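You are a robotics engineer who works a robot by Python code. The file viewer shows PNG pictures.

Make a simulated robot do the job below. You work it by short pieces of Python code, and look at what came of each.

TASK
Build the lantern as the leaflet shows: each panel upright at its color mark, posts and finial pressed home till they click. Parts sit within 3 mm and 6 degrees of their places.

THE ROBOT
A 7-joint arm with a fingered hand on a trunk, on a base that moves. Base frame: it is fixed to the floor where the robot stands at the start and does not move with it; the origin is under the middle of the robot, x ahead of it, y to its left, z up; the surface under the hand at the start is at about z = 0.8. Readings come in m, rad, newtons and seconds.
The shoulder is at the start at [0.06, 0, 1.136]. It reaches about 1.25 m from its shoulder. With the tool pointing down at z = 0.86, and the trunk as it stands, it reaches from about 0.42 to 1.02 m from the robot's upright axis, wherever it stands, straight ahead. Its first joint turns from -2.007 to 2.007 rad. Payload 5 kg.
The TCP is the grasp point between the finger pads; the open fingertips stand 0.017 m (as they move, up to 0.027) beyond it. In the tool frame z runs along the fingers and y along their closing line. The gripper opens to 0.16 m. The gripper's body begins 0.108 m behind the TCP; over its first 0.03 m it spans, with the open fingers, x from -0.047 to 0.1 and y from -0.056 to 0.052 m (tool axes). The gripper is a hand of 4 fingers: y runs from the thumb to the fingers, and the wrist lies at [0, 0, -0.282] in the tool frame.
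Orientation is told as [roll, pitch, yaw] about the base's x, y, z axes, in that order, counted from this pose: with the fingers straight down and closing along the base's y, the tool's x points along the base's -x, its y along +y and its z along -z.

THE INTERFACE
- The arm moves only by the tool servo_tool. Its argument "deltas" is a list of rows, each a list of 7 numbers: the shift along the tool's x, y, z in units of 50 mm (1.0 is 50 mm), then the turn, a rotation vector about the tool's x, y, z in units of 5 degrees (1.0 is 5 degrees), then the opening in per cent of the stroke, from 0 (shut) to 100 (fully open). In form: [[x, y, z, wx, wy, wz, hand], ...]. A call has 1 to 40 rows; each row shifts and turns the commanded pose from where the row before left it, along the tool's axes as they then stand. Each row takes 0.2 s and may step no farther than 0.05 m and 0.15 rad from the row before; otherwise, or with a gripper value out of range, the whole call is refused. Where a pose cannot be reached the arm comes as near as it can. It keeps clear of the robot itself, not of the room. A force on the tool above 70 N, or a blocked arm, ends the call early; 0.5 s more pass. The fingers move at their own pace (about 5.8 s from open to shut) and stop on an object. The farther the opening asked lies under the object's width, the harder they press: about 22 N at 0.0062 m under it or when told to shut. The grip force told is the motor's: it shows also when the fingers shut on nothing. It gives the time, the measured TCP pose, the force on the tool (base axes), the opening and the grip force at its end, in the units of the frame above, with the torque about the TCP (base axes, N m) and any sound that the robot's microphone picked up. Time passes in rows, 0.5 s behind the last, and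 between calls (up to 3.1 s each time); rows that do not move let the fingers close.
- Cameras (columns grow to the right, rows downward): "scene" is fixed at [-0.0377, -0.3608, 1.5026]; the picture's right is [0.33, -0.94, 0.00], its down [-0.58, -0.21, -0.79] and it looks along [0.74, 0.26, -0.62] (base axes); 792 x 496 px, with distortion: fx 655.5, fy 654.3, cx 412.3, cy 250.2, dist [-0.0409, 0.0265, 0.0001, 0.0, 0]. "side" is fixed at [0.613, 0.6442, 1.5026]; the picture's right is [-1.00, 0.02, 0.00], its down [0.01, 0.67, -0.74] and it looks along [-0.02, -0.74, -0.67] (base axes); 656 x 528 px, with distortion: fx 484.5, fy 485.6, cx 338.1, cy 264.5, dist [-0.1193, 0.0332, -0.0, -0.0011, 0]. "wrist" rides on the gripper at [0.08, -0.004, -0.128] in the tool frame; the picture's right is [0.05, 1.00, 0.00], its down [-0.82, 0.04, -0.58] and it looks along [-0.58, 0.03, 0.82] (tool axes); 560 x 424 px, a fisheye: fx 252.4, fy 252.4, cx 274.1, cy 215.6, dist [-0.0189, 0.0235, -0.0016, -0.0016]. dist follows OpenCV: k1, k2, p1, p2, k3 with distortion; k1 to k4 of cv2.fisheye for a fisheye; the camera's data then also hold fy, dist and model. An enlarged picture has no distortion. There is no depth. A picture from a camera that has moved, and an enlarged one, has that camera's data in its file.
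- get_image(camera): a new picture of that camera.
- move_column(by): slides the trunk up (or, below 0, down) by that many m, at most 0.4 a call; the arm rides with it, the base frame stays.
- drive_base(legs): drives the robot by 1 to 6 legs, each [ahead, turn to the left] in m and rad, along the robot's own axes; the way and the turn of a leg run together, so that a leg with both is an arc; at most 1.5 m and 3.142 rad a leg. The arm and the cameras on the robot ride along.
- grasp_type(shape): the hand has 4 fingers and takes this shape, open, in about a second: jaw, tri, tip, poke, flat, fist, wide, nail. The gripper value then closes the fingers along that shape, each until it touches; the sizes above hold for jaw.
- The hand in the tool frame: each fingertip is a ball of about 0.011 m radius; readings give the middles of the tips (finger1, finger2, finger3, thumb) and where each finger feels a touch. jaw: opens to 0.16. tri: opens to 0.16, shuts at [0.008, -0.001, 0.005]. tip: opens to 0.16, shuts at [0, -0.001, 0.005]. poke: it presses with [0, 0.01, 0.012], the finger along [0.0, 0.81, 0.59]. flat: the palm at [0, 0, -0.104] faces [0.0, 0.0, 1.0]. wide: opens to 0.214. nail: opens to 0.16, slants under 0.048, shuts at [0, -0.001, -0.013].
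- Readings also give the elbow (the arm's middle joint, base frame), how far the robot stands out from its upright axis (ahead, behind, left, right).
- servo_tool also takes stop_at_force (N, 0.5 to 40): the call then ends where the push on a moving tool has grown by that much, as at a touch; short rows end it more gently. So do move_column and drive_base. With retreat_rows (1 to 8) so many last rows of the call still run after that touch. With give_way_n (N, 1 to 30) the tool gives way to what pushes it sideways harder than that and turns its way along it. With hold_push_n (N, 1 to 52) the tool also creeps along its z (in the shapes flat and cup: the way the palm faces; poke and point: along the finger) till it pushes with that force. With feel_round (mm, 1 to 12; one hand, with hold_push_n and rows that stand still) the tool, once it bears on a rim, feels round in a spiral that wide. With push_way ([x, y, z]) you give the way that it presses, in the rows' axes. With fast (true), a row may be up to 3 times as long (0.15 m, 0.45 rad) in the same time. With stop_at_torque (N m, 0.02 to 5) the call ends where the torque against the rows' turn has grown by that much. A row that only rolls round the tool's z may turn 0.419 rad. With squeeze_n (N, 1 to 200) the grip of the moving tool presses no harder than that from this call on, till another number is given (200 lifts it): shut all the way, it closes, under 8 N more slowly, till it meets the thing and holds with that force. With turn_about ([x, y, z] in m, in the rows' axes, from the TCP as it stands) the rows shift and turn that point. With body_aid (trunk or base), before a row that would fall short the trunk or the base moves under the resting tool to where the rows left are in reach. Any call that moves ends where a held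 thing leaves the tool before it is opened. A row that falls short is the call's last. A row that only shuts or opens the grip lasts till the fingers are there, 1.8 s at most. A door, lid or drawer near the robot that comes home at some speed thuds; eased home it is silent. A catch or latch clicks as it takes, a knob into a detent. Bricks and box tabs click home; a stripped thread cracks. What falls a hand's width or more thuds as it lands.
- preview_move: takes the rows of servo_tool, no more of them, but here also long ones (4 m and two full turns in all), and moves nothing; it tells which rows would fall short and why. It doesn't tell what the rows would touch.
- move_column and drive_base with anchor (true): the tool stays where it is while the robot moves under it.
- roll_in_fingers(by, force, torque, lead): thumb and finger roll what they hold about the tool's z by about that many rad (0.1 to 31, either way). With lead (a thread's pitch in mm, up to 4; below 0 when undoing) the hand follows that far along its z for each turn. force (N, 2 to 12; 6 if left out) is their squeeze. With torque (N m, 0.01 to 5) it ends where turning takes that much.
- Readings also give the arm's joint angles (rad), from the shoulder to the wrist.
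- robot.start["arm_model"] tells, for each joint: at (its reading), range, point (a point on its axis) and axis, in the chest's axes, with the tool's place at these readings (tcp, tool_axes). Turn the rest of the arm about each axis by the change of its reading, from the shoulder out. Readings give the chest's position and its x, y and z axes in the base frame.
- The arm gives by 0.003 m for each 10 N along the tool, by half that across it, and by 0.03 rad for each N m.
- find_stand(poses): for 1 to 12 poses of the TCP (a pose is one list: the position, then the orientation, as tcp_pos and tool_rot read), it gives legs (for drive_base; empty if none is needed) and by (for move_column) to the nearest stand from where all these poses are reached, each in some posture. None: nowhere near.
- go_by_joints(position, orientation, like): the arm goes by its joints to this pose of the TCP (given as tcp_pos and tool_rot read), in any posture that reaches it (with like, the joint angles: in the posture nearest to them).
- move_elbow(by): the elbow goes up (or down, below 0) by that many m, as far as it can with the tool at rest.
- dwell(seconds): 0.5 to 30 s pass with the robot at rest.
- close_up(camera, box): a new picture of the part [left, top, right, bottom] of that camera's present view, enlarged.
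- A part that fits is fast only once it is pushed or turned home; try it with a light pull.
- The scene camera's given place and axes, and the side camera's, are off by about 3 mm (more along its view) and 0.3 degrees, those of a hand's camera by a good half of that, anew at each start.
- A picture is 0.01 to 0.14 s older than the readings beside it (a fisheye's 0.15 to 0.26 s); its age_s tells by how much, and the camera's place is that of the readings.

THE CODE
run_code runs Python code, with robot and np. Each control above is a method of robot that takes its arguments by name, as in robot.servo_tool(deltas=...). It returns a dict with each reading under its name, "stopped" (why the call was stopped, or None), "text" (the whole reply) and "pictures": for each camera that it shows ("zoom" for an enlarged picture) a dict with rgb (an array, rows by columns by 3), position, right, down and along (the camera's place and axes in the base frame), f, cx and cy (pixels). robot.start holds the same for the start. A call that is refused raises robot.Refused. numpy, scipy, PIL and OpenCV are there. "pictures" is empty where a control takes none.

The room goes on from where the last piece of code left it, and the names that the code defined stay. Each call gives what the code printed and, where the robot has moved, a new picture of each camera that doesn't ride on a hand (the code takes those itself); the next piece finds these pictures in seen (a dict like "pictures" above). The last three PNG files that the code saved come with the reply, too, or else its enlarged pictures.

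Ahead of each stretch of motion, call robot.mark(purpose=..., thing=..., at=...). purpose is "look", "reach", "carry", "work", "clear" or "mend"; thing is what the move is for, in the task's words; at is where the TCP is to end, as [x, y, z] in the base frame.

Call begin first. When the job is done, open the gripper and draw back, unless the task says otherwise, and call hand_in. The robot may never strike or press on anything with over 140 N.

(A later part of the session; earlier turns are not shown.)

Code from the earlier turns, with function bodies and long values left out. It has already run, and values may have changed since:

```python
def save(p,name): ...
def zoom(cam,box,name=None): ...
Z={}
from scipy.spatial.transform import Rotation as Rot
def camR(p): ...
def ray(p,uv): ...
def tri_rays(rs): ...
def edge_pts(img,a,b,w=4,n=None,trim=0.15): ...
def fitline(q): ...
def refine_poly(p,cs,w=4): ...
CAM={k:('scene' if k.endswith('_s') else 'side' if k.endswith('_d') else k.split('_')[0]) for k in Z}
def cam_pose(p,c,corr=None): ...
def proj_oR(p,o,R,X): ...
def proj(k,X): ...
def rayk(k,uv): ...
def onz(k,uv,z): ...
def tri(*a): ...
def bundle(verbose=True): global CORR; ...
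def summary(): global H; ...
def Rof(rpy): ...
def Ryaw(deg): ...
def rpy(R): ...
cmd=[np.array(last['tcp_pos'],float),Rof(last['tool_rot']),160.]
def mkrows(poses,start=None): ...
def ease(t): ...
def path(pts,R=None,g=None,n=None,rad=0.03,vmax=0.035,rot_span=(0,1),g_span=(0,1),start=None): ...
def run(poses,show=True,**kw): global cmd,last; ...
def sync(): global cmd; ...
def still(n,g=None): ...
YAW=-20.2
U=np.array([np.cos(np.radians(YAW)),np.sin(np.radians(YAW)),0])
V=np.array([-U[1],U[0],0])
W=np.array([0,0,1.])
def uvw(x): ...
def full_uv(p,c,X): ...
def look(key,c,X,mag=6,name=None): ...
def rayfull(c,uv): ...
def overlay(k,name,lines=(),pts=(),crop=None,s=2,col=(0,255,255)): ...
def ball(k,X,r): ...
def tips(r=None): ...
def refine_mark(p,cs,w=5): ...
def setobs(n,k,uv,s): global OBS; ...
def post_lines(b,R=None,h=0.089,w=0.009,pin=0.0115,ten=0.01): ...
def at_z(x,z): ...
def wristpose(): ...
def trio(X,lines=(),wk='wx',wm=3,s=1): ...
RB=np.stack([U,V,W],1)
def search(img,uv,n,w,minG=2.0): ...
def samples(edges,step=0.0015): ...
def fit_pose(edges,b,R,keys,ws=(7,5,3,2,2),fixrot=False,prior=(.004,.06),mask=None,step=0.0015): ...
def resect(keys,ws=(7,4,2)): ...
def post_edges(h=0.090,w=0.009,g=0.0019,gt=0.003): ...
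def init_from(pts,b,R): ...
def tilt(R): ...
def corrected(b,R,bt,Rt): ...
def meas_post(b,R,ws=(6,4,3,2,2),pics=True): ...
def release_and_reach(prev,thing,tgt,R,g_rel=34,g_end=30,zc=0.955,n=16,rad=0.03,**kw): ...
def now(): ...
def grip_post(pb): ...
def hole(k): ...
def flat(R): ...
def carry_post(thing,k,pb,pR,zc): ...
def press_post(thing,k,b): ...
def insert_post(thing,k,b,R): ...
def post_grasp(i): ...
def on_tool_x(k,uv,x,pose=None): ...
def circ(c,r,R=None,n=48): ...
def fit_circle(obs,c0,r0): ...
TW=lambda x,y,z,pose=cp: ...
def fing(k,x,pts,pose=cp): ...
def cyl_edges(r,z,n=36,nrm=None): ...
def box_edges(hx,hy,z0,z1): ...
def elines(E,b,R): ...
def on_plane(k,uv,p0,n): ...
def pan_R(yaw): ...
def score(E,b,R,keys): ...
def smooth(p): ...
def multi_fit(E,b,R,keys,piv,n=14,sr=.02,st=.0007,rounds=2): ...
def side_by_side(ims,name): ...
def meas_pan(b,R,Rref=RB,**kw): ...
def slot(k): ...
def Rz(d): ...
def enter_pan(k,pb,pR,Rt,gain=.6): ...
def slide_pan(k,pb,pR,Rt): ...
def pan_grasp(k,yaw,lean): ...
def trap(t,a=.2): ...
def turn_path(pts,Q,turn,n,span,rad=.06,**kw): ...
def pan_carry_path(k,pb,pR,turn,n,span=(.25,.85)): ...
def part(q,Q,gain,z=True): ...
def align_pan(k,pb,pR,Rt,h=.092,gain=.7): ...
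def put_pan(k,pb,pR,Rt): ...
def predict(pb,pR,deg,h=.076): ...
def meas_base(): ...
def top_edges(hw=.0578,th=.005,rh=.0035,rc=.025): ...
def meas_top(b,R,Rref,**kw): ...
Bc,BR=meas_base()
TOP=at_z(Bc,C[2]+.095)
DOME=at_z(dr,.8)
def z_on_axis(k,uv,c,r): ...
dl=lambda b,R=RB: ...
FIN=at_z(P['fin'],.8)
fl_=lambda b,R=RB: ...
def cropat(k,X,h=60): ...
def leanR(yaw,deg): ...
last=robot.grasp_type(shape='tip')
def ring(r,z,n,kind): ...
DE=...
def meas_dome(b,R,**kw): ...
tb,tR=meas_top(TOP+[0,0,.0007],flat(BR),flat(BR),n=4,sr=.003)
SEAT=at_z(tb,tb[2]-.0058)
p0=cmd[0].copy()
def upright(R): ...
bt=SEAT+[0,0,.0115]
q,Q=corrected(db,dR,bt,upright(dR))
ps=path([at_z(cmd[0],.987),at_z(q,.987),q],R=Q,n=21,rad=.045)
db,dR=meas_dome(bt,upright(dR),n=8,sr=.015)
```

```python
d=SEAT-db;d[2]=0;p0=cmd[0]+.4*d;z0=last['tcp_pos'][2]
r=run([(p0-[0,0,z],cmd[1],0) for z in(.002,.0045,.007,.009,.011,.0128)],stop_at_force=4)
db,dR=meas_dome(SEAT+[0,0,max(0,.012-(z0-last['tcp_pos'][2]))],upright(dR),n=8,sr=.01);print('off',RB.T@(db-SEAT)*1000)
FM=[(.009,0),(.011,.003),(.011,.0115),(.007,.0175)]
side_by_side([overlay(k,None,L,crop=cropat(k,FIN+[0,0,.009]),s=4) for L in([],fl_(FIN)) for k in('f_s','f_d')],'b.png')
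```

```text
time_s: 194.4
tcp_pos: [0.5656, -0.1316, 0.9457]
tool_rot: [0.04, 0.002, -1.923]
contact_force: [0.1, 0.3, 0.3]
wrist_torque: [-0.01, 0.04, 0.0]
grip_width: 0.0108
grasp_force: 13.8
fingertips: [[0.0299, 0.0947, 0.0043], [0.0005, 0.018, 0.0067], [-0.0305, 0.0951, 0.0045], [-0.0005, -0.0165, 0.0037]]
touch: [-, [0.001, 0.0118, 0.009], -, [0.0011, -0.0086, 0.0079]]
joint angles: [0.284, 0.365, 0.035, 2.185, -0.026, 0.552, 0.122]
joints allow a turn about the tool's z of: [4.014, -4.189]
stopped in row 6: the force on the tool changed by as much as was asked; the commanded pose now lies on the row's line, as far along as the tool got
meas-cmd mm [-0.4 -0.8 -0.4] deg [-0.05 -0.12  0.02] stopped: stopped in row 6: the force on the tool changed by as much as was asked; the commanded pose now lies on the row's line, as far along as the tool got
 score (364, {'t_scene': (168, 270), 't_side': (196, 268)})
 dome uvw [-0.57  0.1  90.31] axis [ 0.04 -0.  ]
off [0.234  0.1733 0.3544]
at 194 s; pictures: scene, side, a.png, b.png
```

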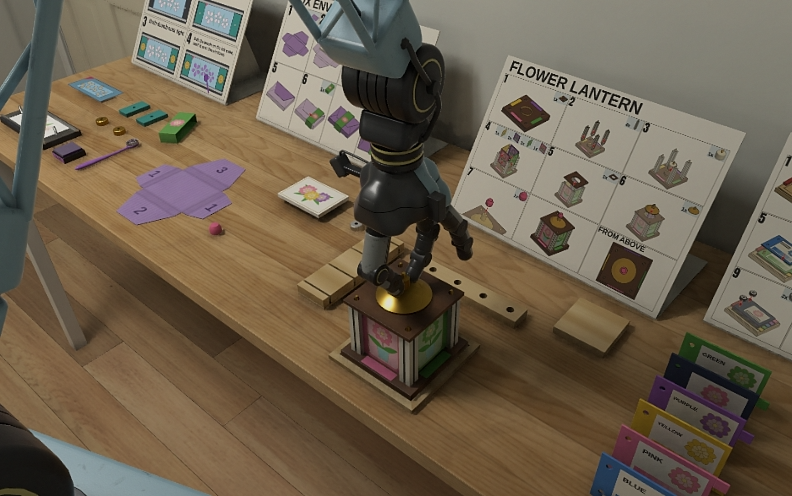

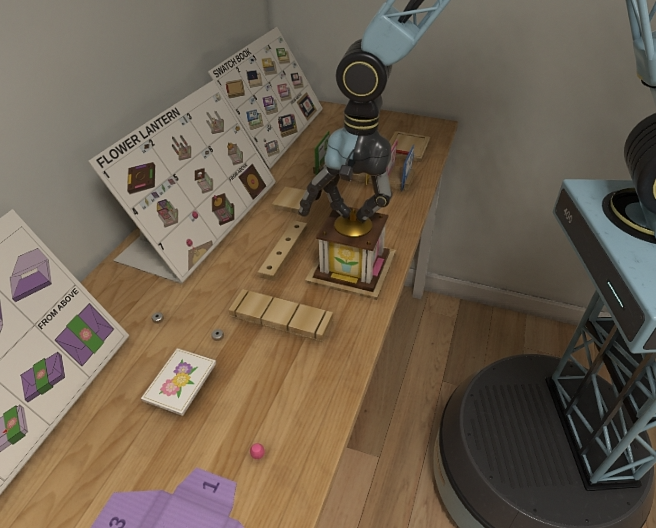

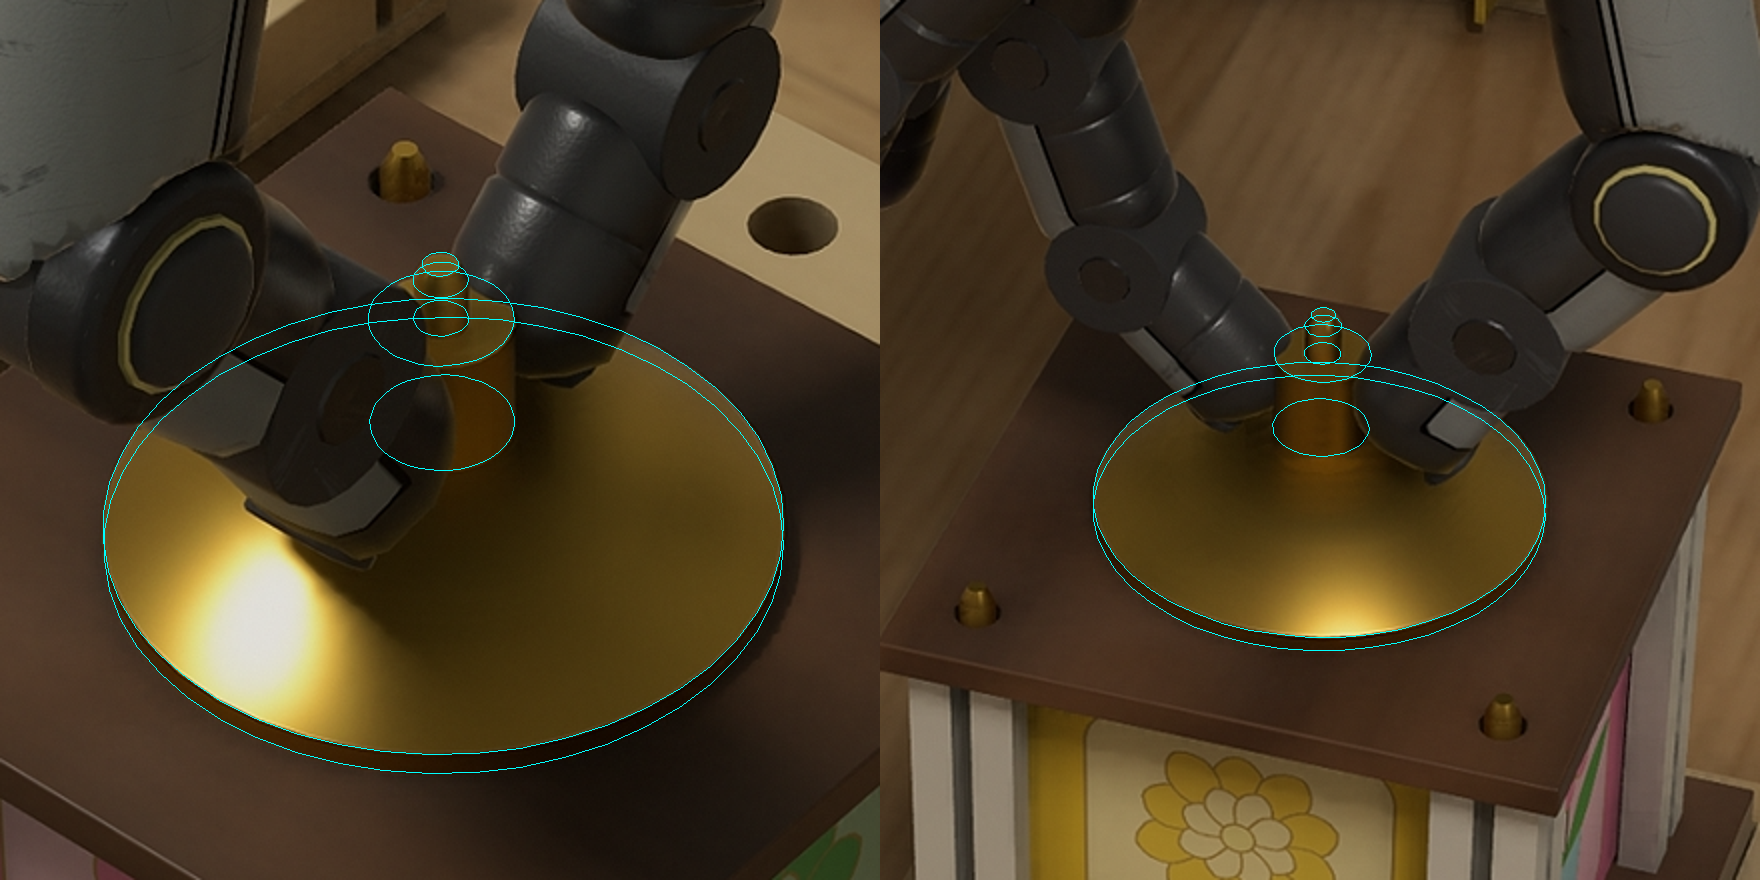

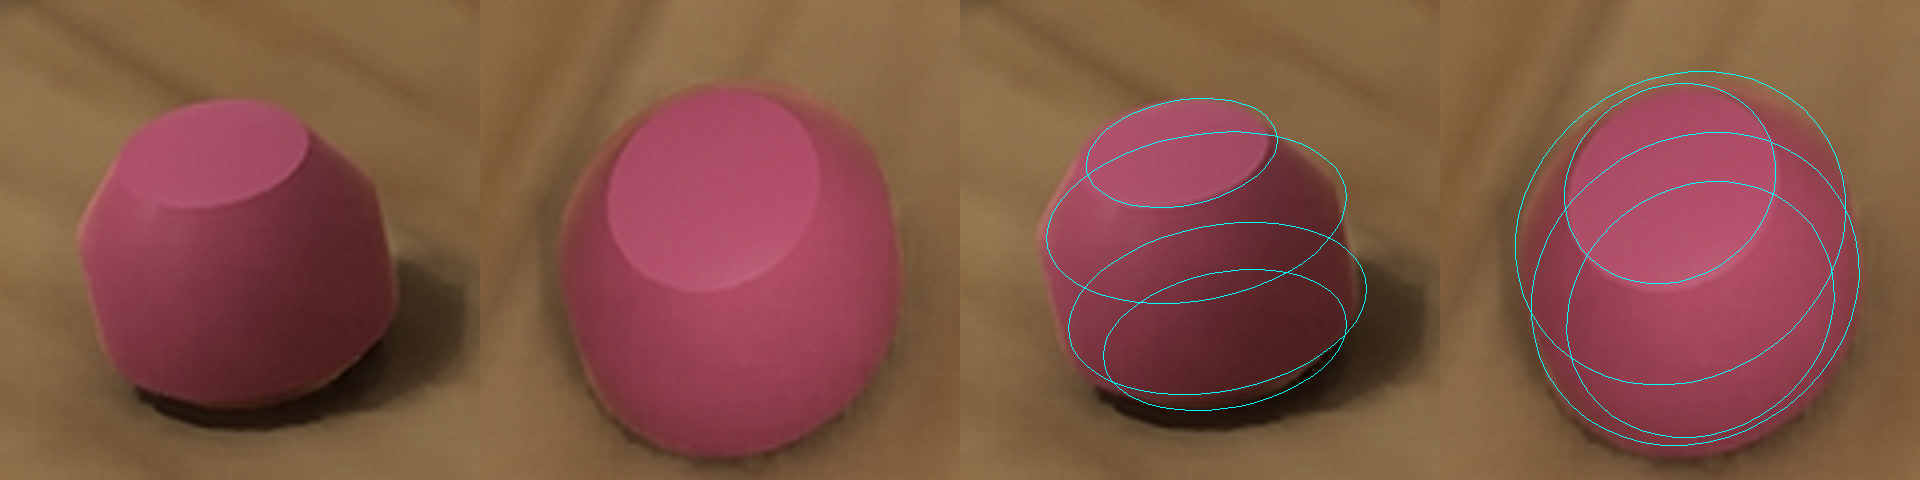

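```python
FM=[(.009,0),(.011,.0025),(.011,.0113),(.007,.0175)]
FE=ring(.007,.0175,28,'top')
fb,_=fit_pose(FE,FIN+.0005*V,RB,['f_s','f_d'],ws=(3,2,1.5),fixrot=True,step=.0007);print(uvw(fb),fb);FIN=fb
Q=leanR(YAW-90,1.0);q=at_z(FIN,.8225)+.0002*U+[0,.0005,0]
r=release_and_reach('dome','finial',q,Q,g_rel=32,g_end=35,zc=1.0,n=27,rad=.03) if 0 else None
robot.mark(purpose='clear',thing='dome',at=[float(a) for a in at_z(cmd[0],1.0)])
run(still(1,32),show=False)
robot.mark(purpose='reach',thing='finial',at=[float(a) for a in at_z(q,.818)])
ps=path([at_z(cmd[0],1.005),at_z(q,.89),q],R=Q,g=35,n=26,rad=.03,rot_span=(.3,.8),g_span=(.3,.5))
r=run(ps+[ps[-1]])
print(uvw(now()[0]),uvw(FIN))
db,dR=meas_dome(db,dR,n=4,sr=.005);print('off',RB.T@(db-SEAT)*1000)
trio(q-[0,0,.01],fl_(FIN),s=2,wm=4)
```

```text
fit {'f_s': (53, 1.0), 'f_d': (55, 0.98)}
[  6.782  453.006  -16.7749] [0.7321 0.291  0.8001]
meas-cmd mm [-0.4 -0.8 -0.5] deg [ 0.06 -0.16  0.02] stopped: None
time_s: 202.0
tcp_pos: [0.7317, 0.2908, 0.8226]
tool_rot: [0.019, 0.002, -1.915]
contact_force: [-0.8, 0.1, -0.5]
wrist_torque: [-0.01, -0.02, 0.01]
grip_width: 0.0337
grasp_force: 0.0
fingertips: [[0.0296, 0.1249, -0.015], [0.0005, 0.0273, 0.0058], [-0.0294, 0.1222, -0.0123], [-0.0003, -0.029, 0.0039]]
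joint angles: [-0.367, 0.846, 0.066, 1.611, -0.099, 0.674, 0.833]
joints allow a turn about the tool's z of: [2.967, -4.538]
meas-cmd mm [-0.6 -0.6  0.1] deg [ 0.08 -0.12  0.48] stopped: None
[  5.7021 451.1685   5.0262] [  6.782  453.006  -16.7749]
 score (340, {'t_scene': (189, 268), 't_side': (151, 270)})
 dome uvw [-0.65  0.05 90.31] axis [-0.04 -0.02]
off [0.1626 0.1182 0.3575]
at 202 s; pictures: scene, side, a.png, b.png, c.png
```

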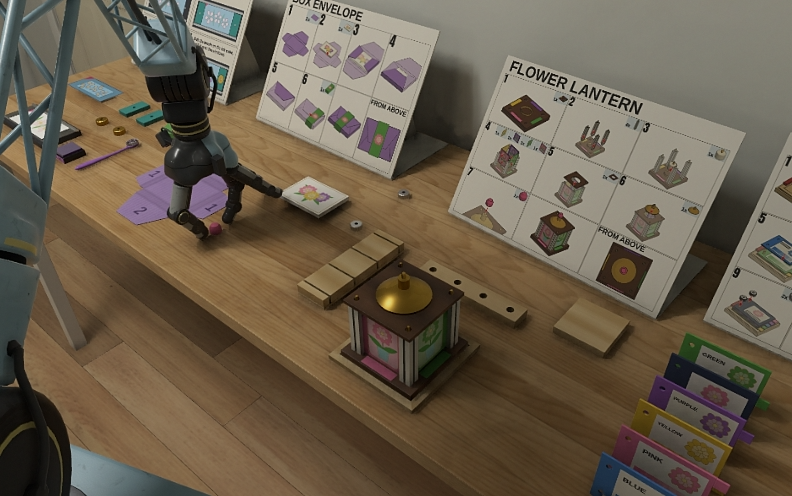

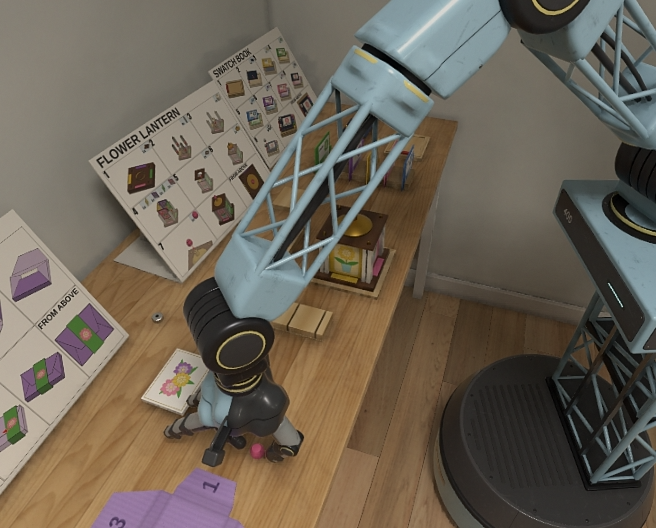

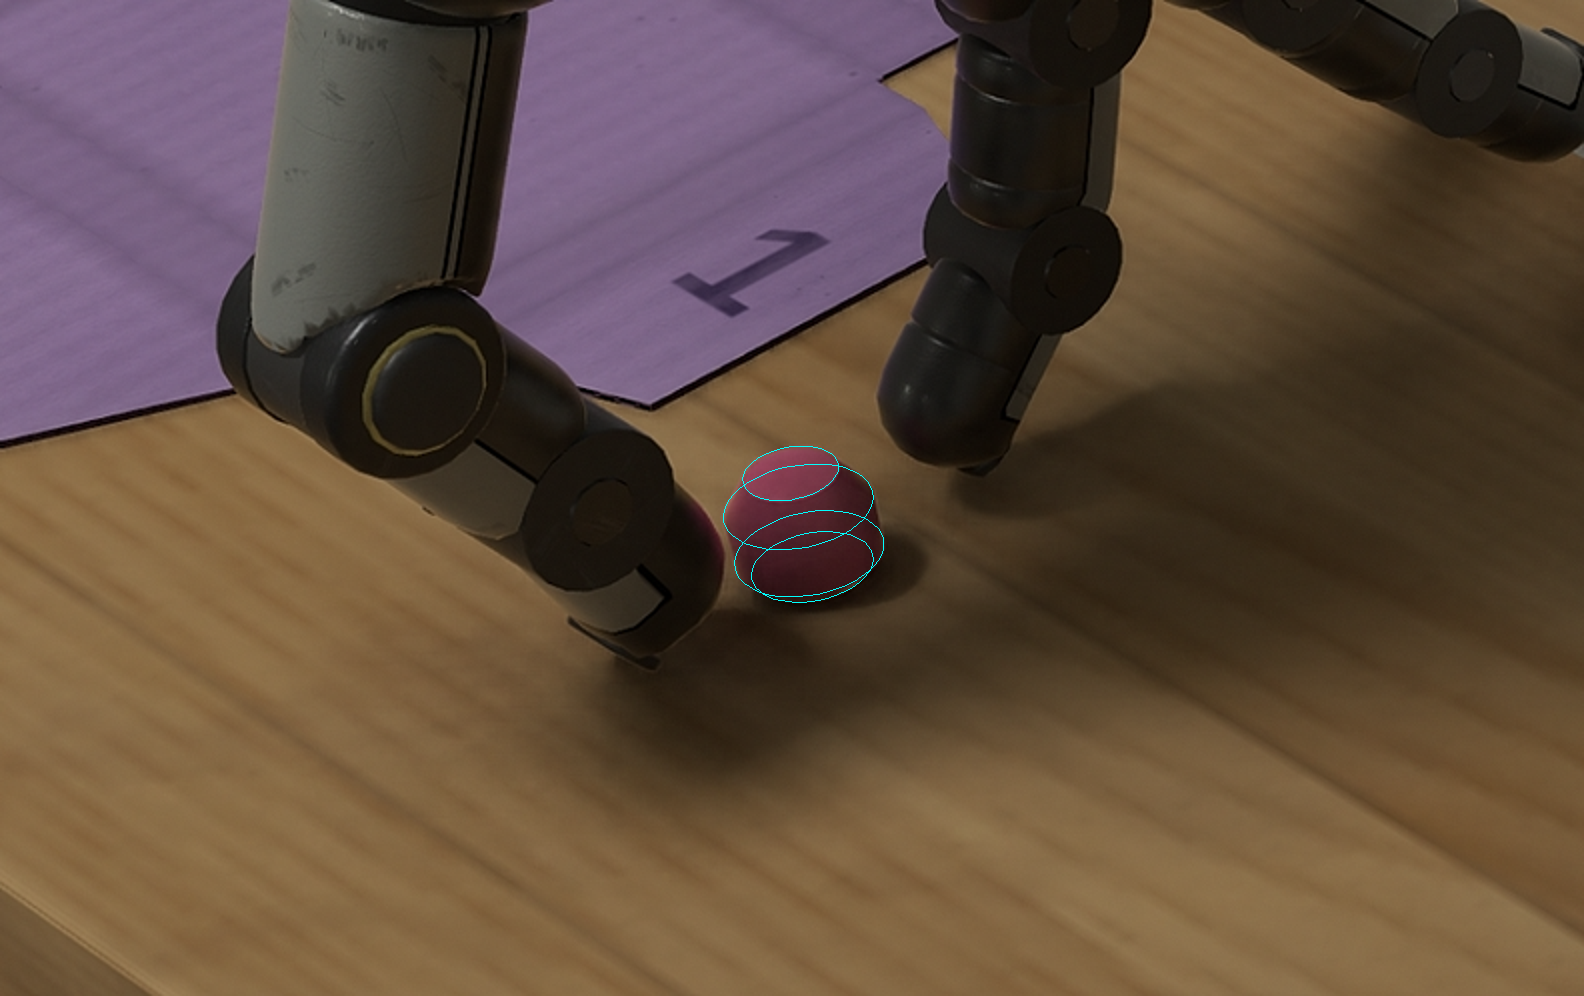

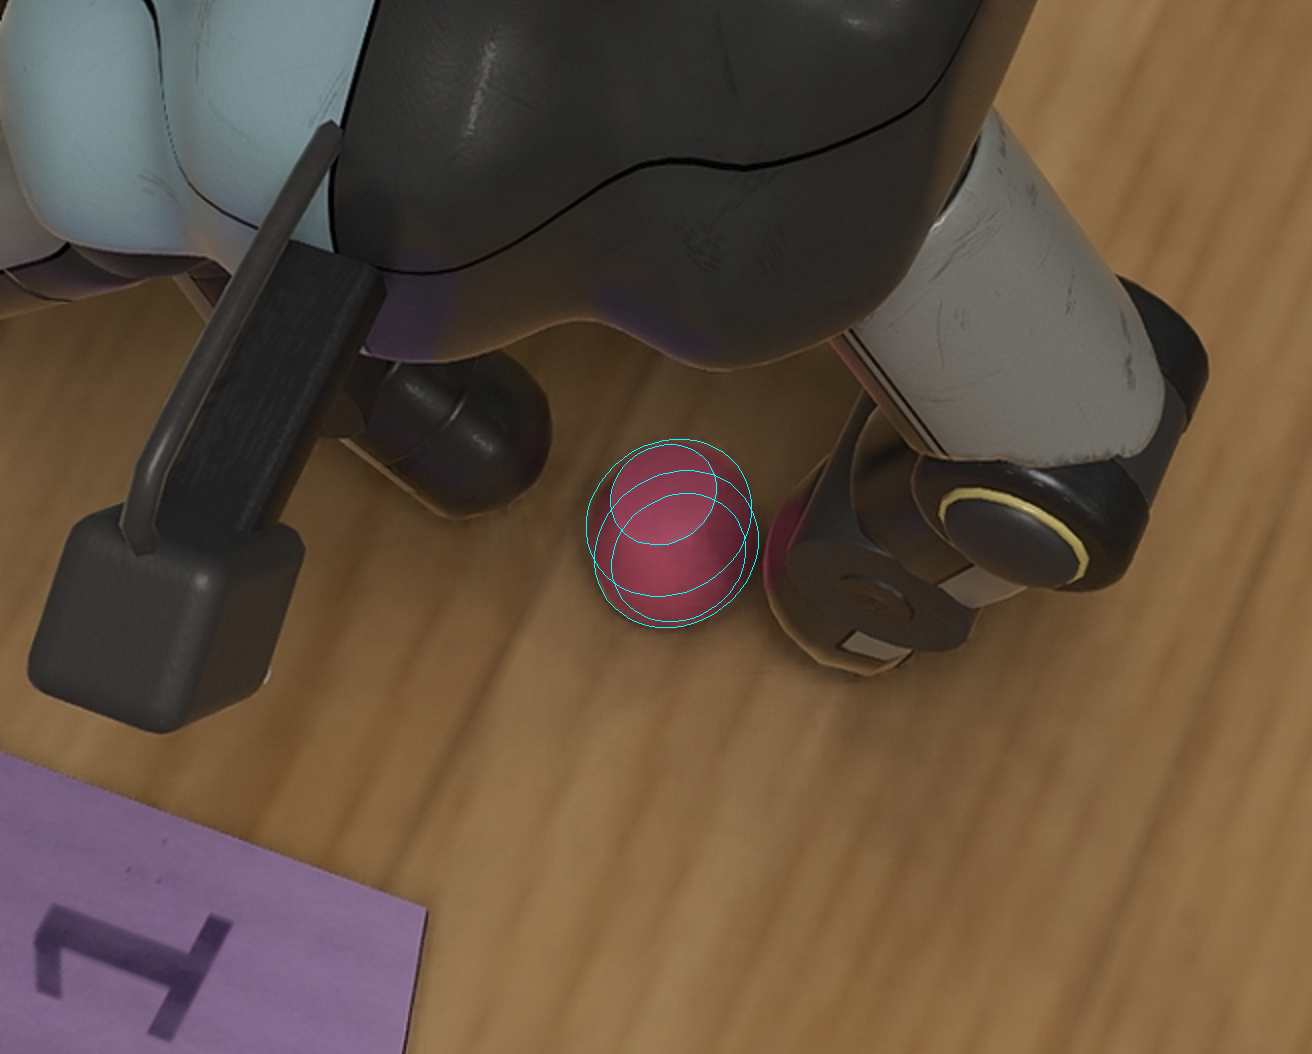

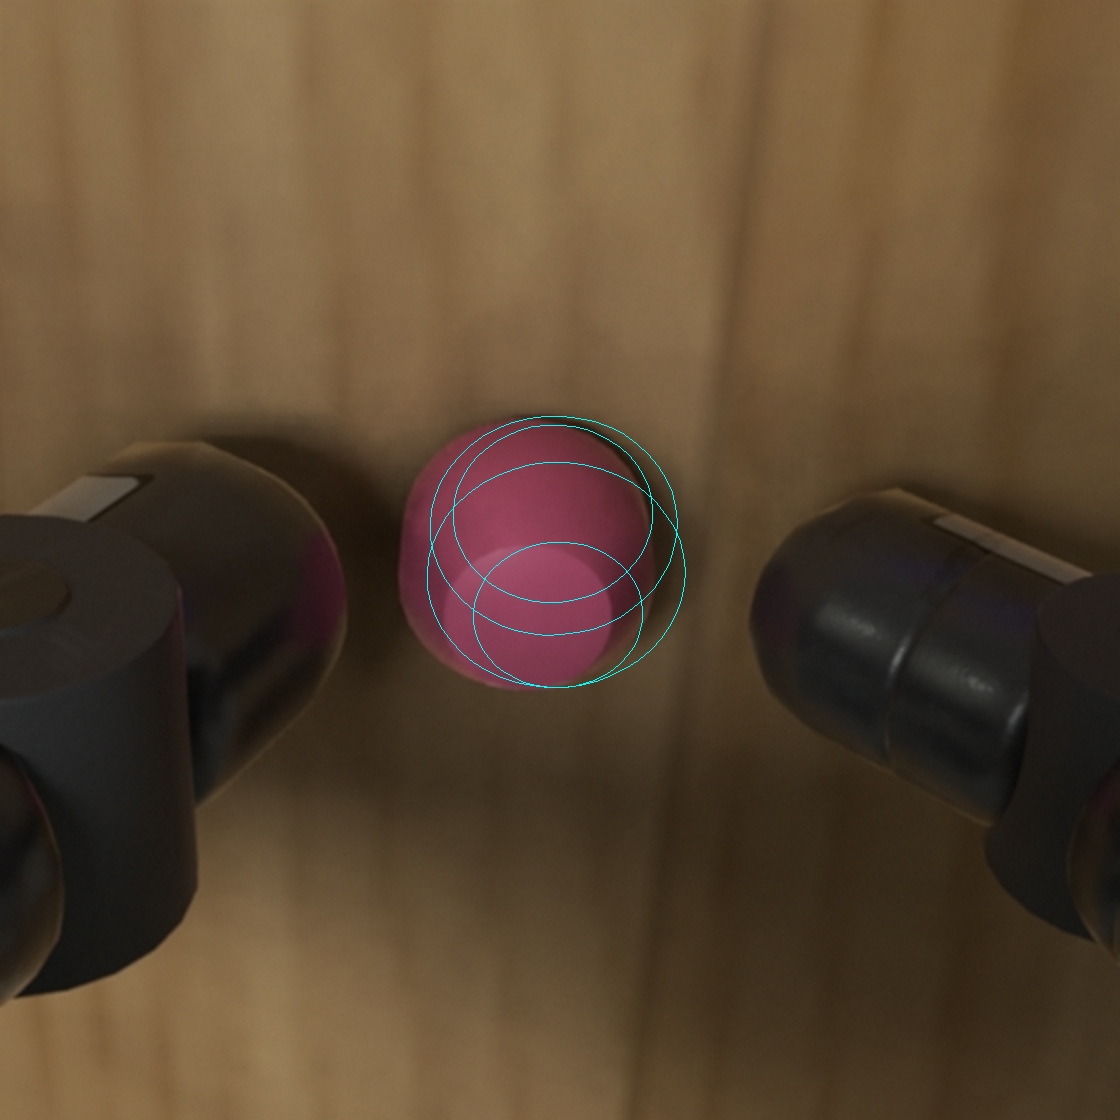

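```python
p0=cmd[0]-.0011*U-.0004*V
r=run([(p0-[0,0,z],cmd[1],31) for z in(.0015,.003,.004,.005,.0058)],stop_at_force=2.5)
print(uvw(now()[0]),uvw(FIN))
trio(q-[0,0,.01],[],s=1,wm=4)
```

```text
time_s: 203.4
tcp_pos: [0.7308, 0.2905, 0.8193]
tool_rot: [0.017, 0.002, -1.915]
contact_force: [0.2, 0.4, 0.2]
wrist_torque: [-0.03, 0.04, 0.02]
grip_width: 0.0308
grasp_force: 0.0
fingertips: [[0.0294, 0.1233, -0.0125], [-0.0004, 0.0261, 0.0064], [-0.0303, 0.1252, -0.0155], [-0.0004, -0.0283, 0.0041]]
touch: [-, -, -, [-0.0006, -0.032, 0.0195]]
joint angles: [-0.367, 0.852, 0.066, 1.611, -0.099, 0.67, 0.833]
joints allow a turn about the tool's z of: [2.967, -4.538]
stopped in row 4: the force on the tool changed by as much as was asked; the commanded pose now lies on the row's line, as far along as the tool got
meas-cmd mm [-0.3 -0.9  2.6] deg [ 0.12 -0.01  0.48] stopped: stopped in row 4: the force on the tool changed by as much as was asked; the commanded pose now lies on the row's line, as far along as the tool got
[  5.9789 450.5077   2.7809] [  6.782  453.006  -16.7749]
at 203 s; pictures: scene, side, a.png, b.png, c.png
```

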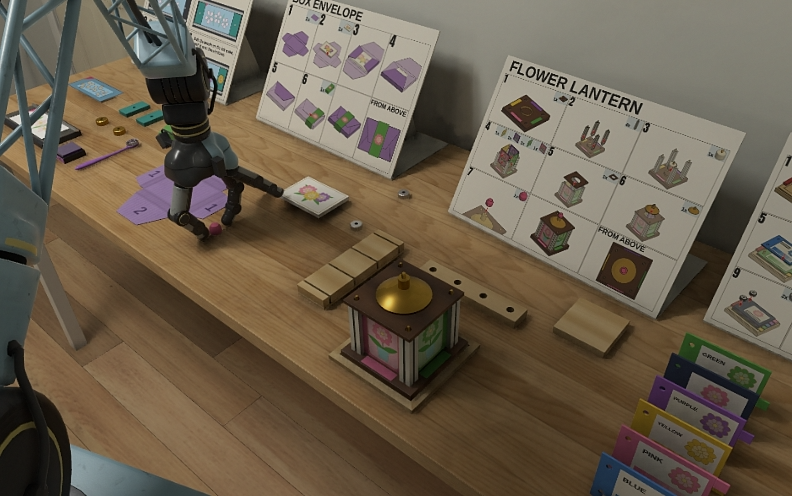

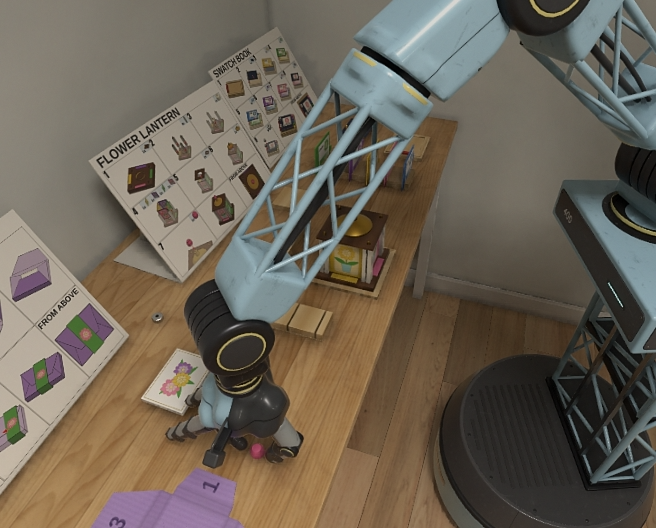

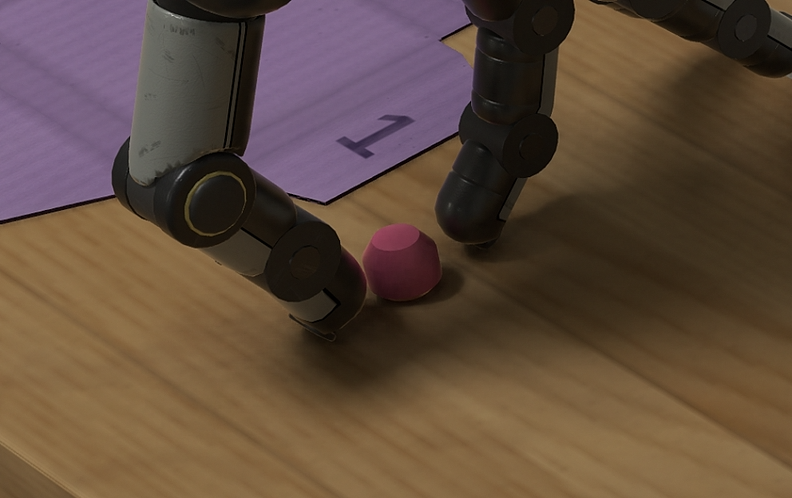

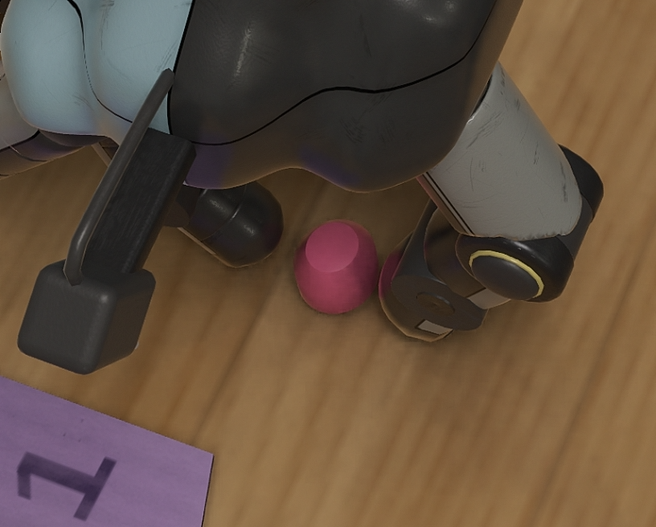

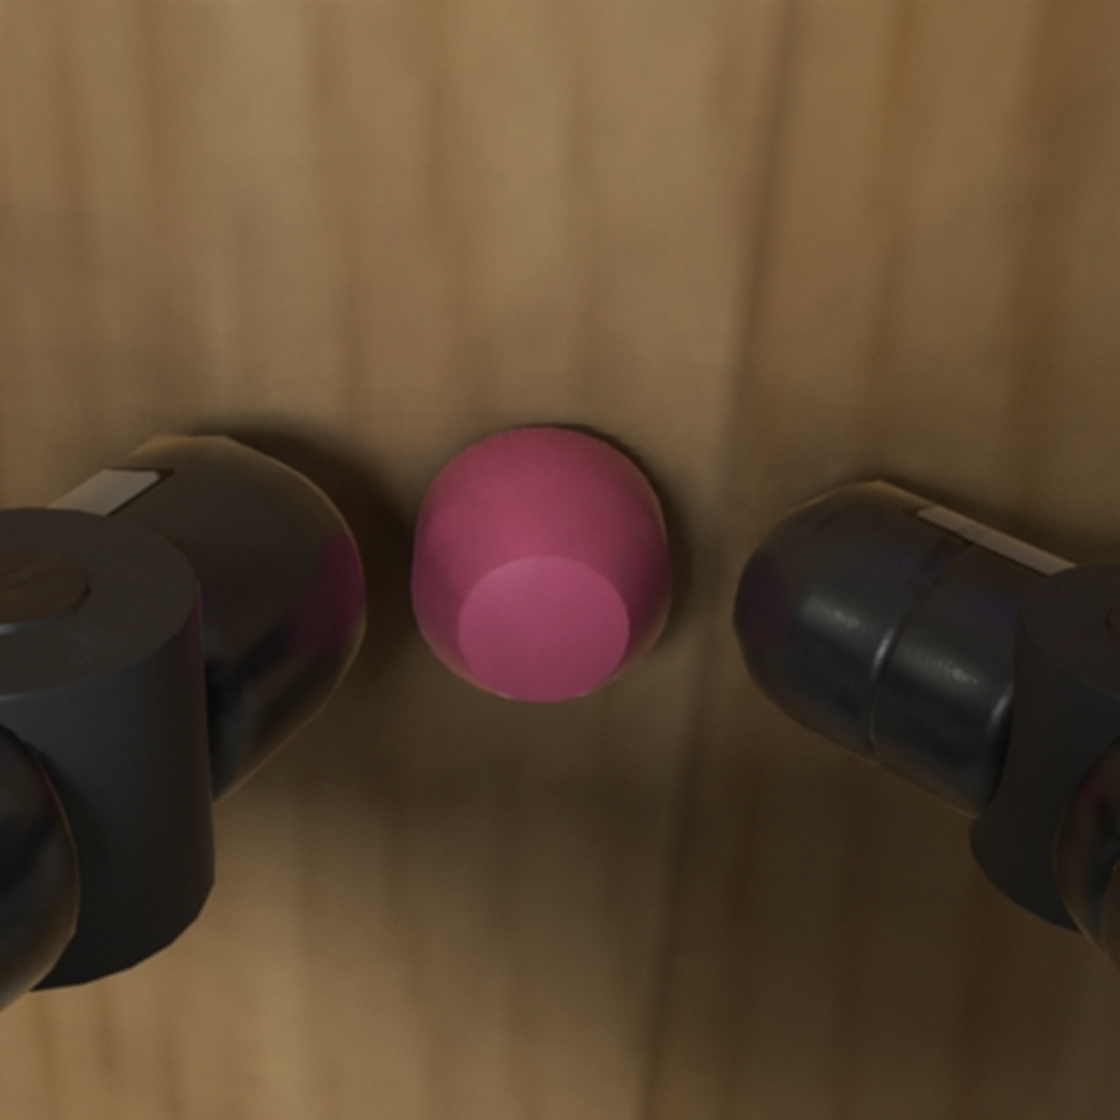

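```python
cmd[0]=at_z(cmd[0],.8193)
r=run(still(3,0),squeeze_n=9)
print(uvw(now()[0]),uvw(FIN))
for c in('scene','side'): look('t_'+c,c,FIN+[0,0,.01])
side_by_side([overlay('t_'+c,None,fl_(FIN),crop=cropat('t_'+c,FIN+[0,0,.012],110),s=4) for c in('scene','side')],'a.png')
look('t_w','wx',cmd[0]-[0,0,.005],5,'c.png');
```

```text
time_s: 205.0
tcp_pos: [0.7307, 0.2906, 0.8192]
tool_rot: [0.019, 0.002, -1.915]
contact_force: [-1.2, -0.8, 1.0]
mean force: [-0.39, 0.01, 0.79]
wrist_torque: [-0.02, 0.02, -0.03]
grip_width: 0.018
grasp_force: 9.1
fingertips: [[0.0298, 0.1041, 0.0012], [0.0004, 0.0178, 0.0068], [-0.0304, 0.1086, -0.0016], [0.0005, -0.0219, 0.0039]]
touch: [-, [0.0008, 0.0105, 0.007], -, [-0.0009, -0.0128, 0.0078]]
joint angles: [-0.367, 0.852, 0.066, 1.611, -0.099, 0.67, 0.833]
joints allow a turn about the tool's z of: [2.967, -4.538]
meas-cmd mm [-0.4 -0.8 -0.1] deg [ 0.08 -0.12  0.48] stopped: None
[  5.9971 450.5284   2.6688] [  6.782  453.006  -16.7749]
at 205 s; pictures: scene, side, a.png, c.png
```

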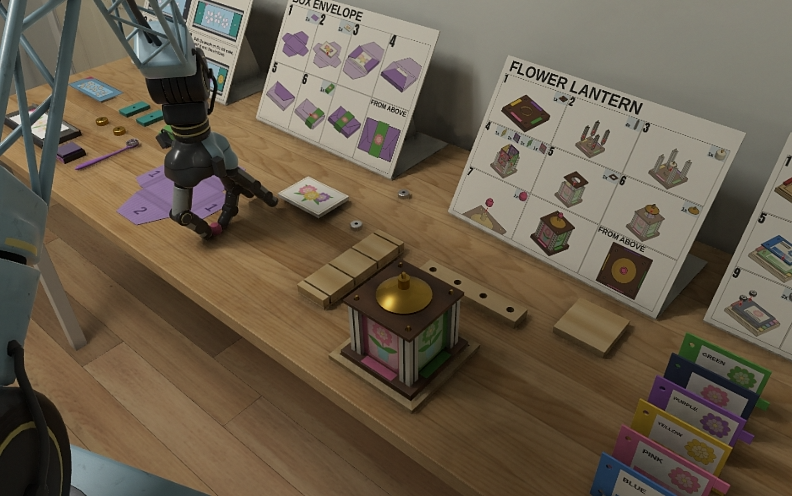

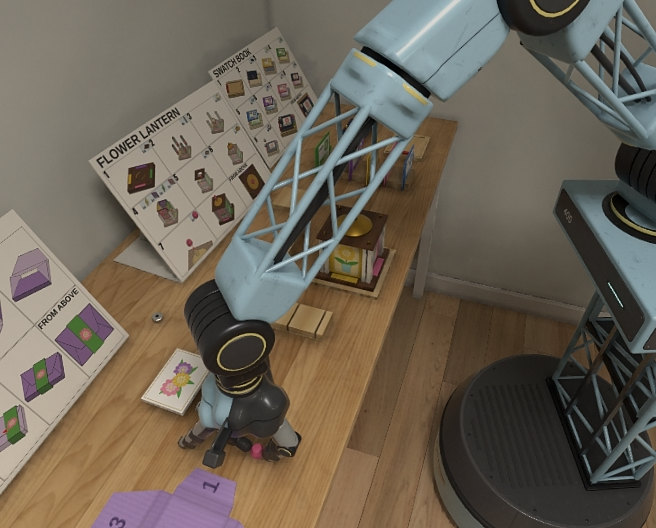

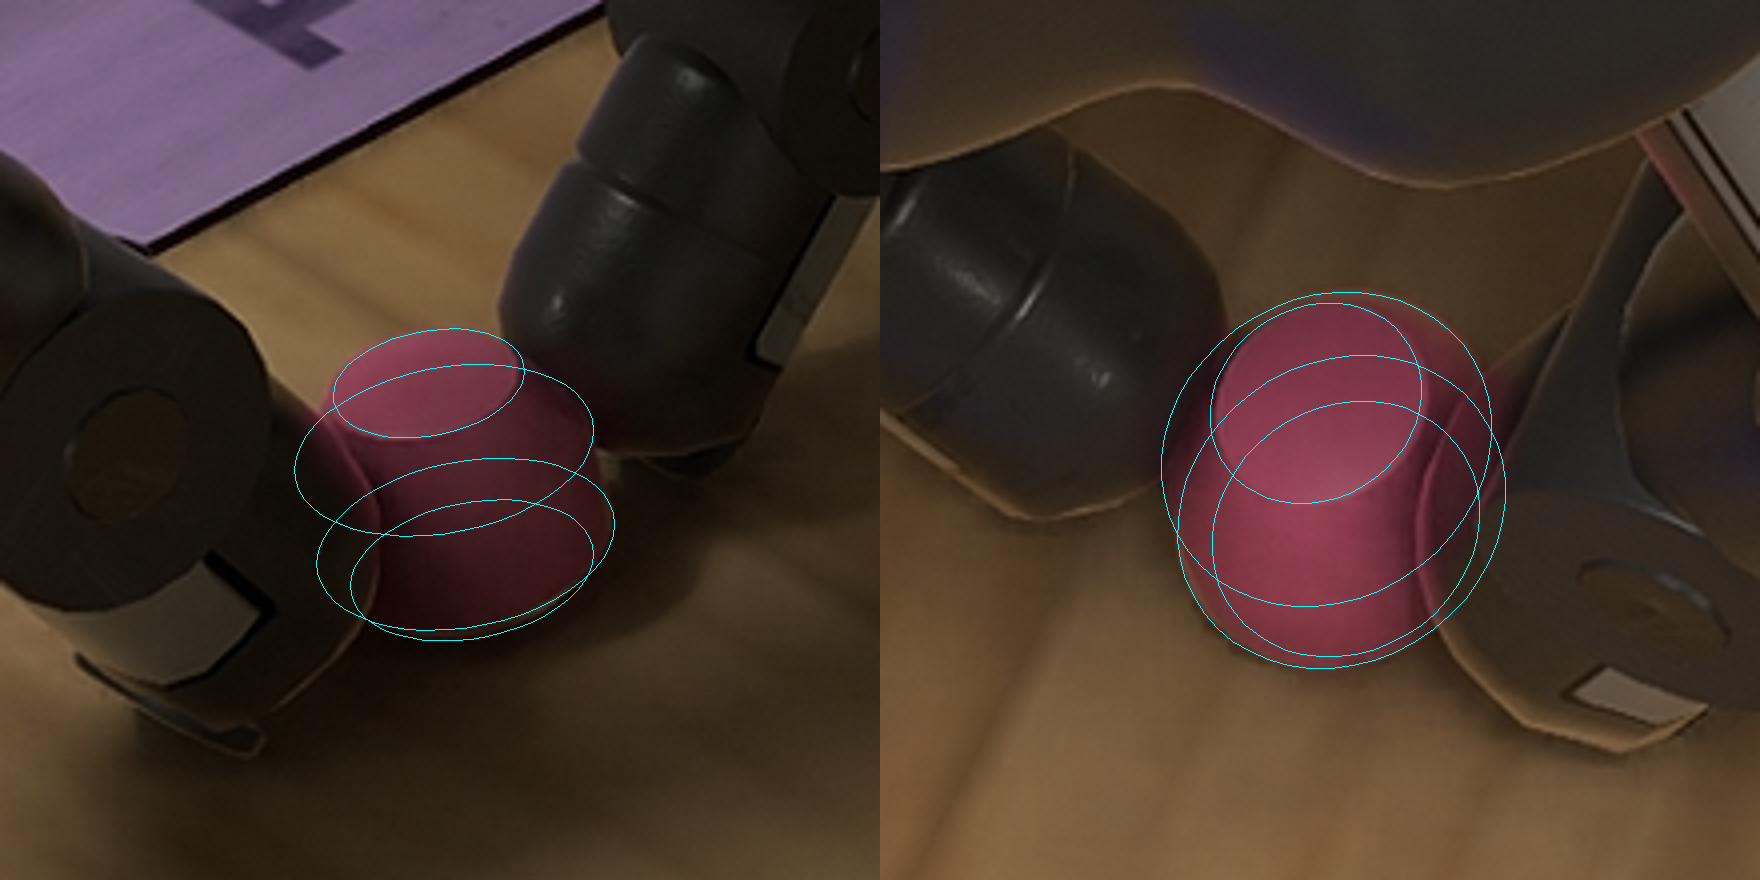

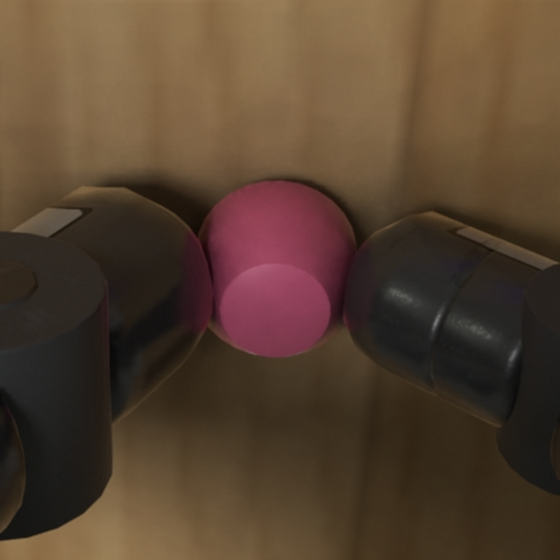

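```python
WB=[232,150,326,244]
def wshot(key):
    Z[key]=zoom('wrist',WB);CAM[key]='wx';return Z[key]
wshot('fw0')
f0,_=fit_pose(FE,FIN,RB,['t_scene','t_side'],ws=(3,2,1.5),fixrot=True,step=.0007);print(uvw(f0))
PIN=db+[0,0,.038]
robot.mark(purpose='carry',thing='finial',at=[float(a) for a in PIN+cmd[0]-f0])
p0=cmd[0].copy()
r=run([(p0+[0,0,z],cmd[1],0) for z in(.002,.007,.014)])
wshot('fw1')
side_by_side([overlay(k,None,s=1) for k in('fw0','fw1')],'c.png')
for c in('scene','side'): look('t_'+c,c,FIN+[0,0,.024])
f1,_=fit_pose(FE,f0+[0,0,.0135],RB,['t_scene','t_side'],ws=(5,3,2,1.5),fixrot=True,step=.0007);print(uvw(f1))
side_by_side([overlay('t_'+c,None,fl_(f1),crop=cropat('t_'+c,f1+[0,0,.012],110),s=4) for c in('scene','side')],'a.png')
```

```text
fit {'t_scene': (54, 0.98), 't_side': (56, 1.0)}
[  6.3014 453.0016 -16.5097]
time_s: 206.1
tcp_pos: [0.73, 0.2908, 0.8335]
tool_rot: [0.019, 0.002, -1.915]
contact_force: [0.5, 0.3, -0.2]
wrist_torque: [-0.01, 0.04, -0.01]
grip_width: 0.0177
grasp_force: 9.1
fingertips: [[0.029, 0.1048, 0.0005], [0.0004, 0.0178, 0.0068], [-0.0302, 0.0998, 0.0023], [0.0005, -0.0219, 0.0039]]
touch: [-, [0.0004, 0.0103, 0.0065], -, [-0.0008, -0.012, 0.0069]]
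joint angles: [-0.367, 0.831, 0.066, 1.614, -0.096, 0.686, 0.833]
joints allow a turn about the tool's z of: [2.967, -4.538]
meas-cmd mm [-1.1 -0.6  0.2] deg [ 0.08 -0.12  0.48] stopped: None
 fit {'t_scene': (53, 0.98), 't_side': (53, 0.98)}
[  6.117  452.9785  -2.4106]
at 206 s; pictures: scene, side, c.png, a.png
```

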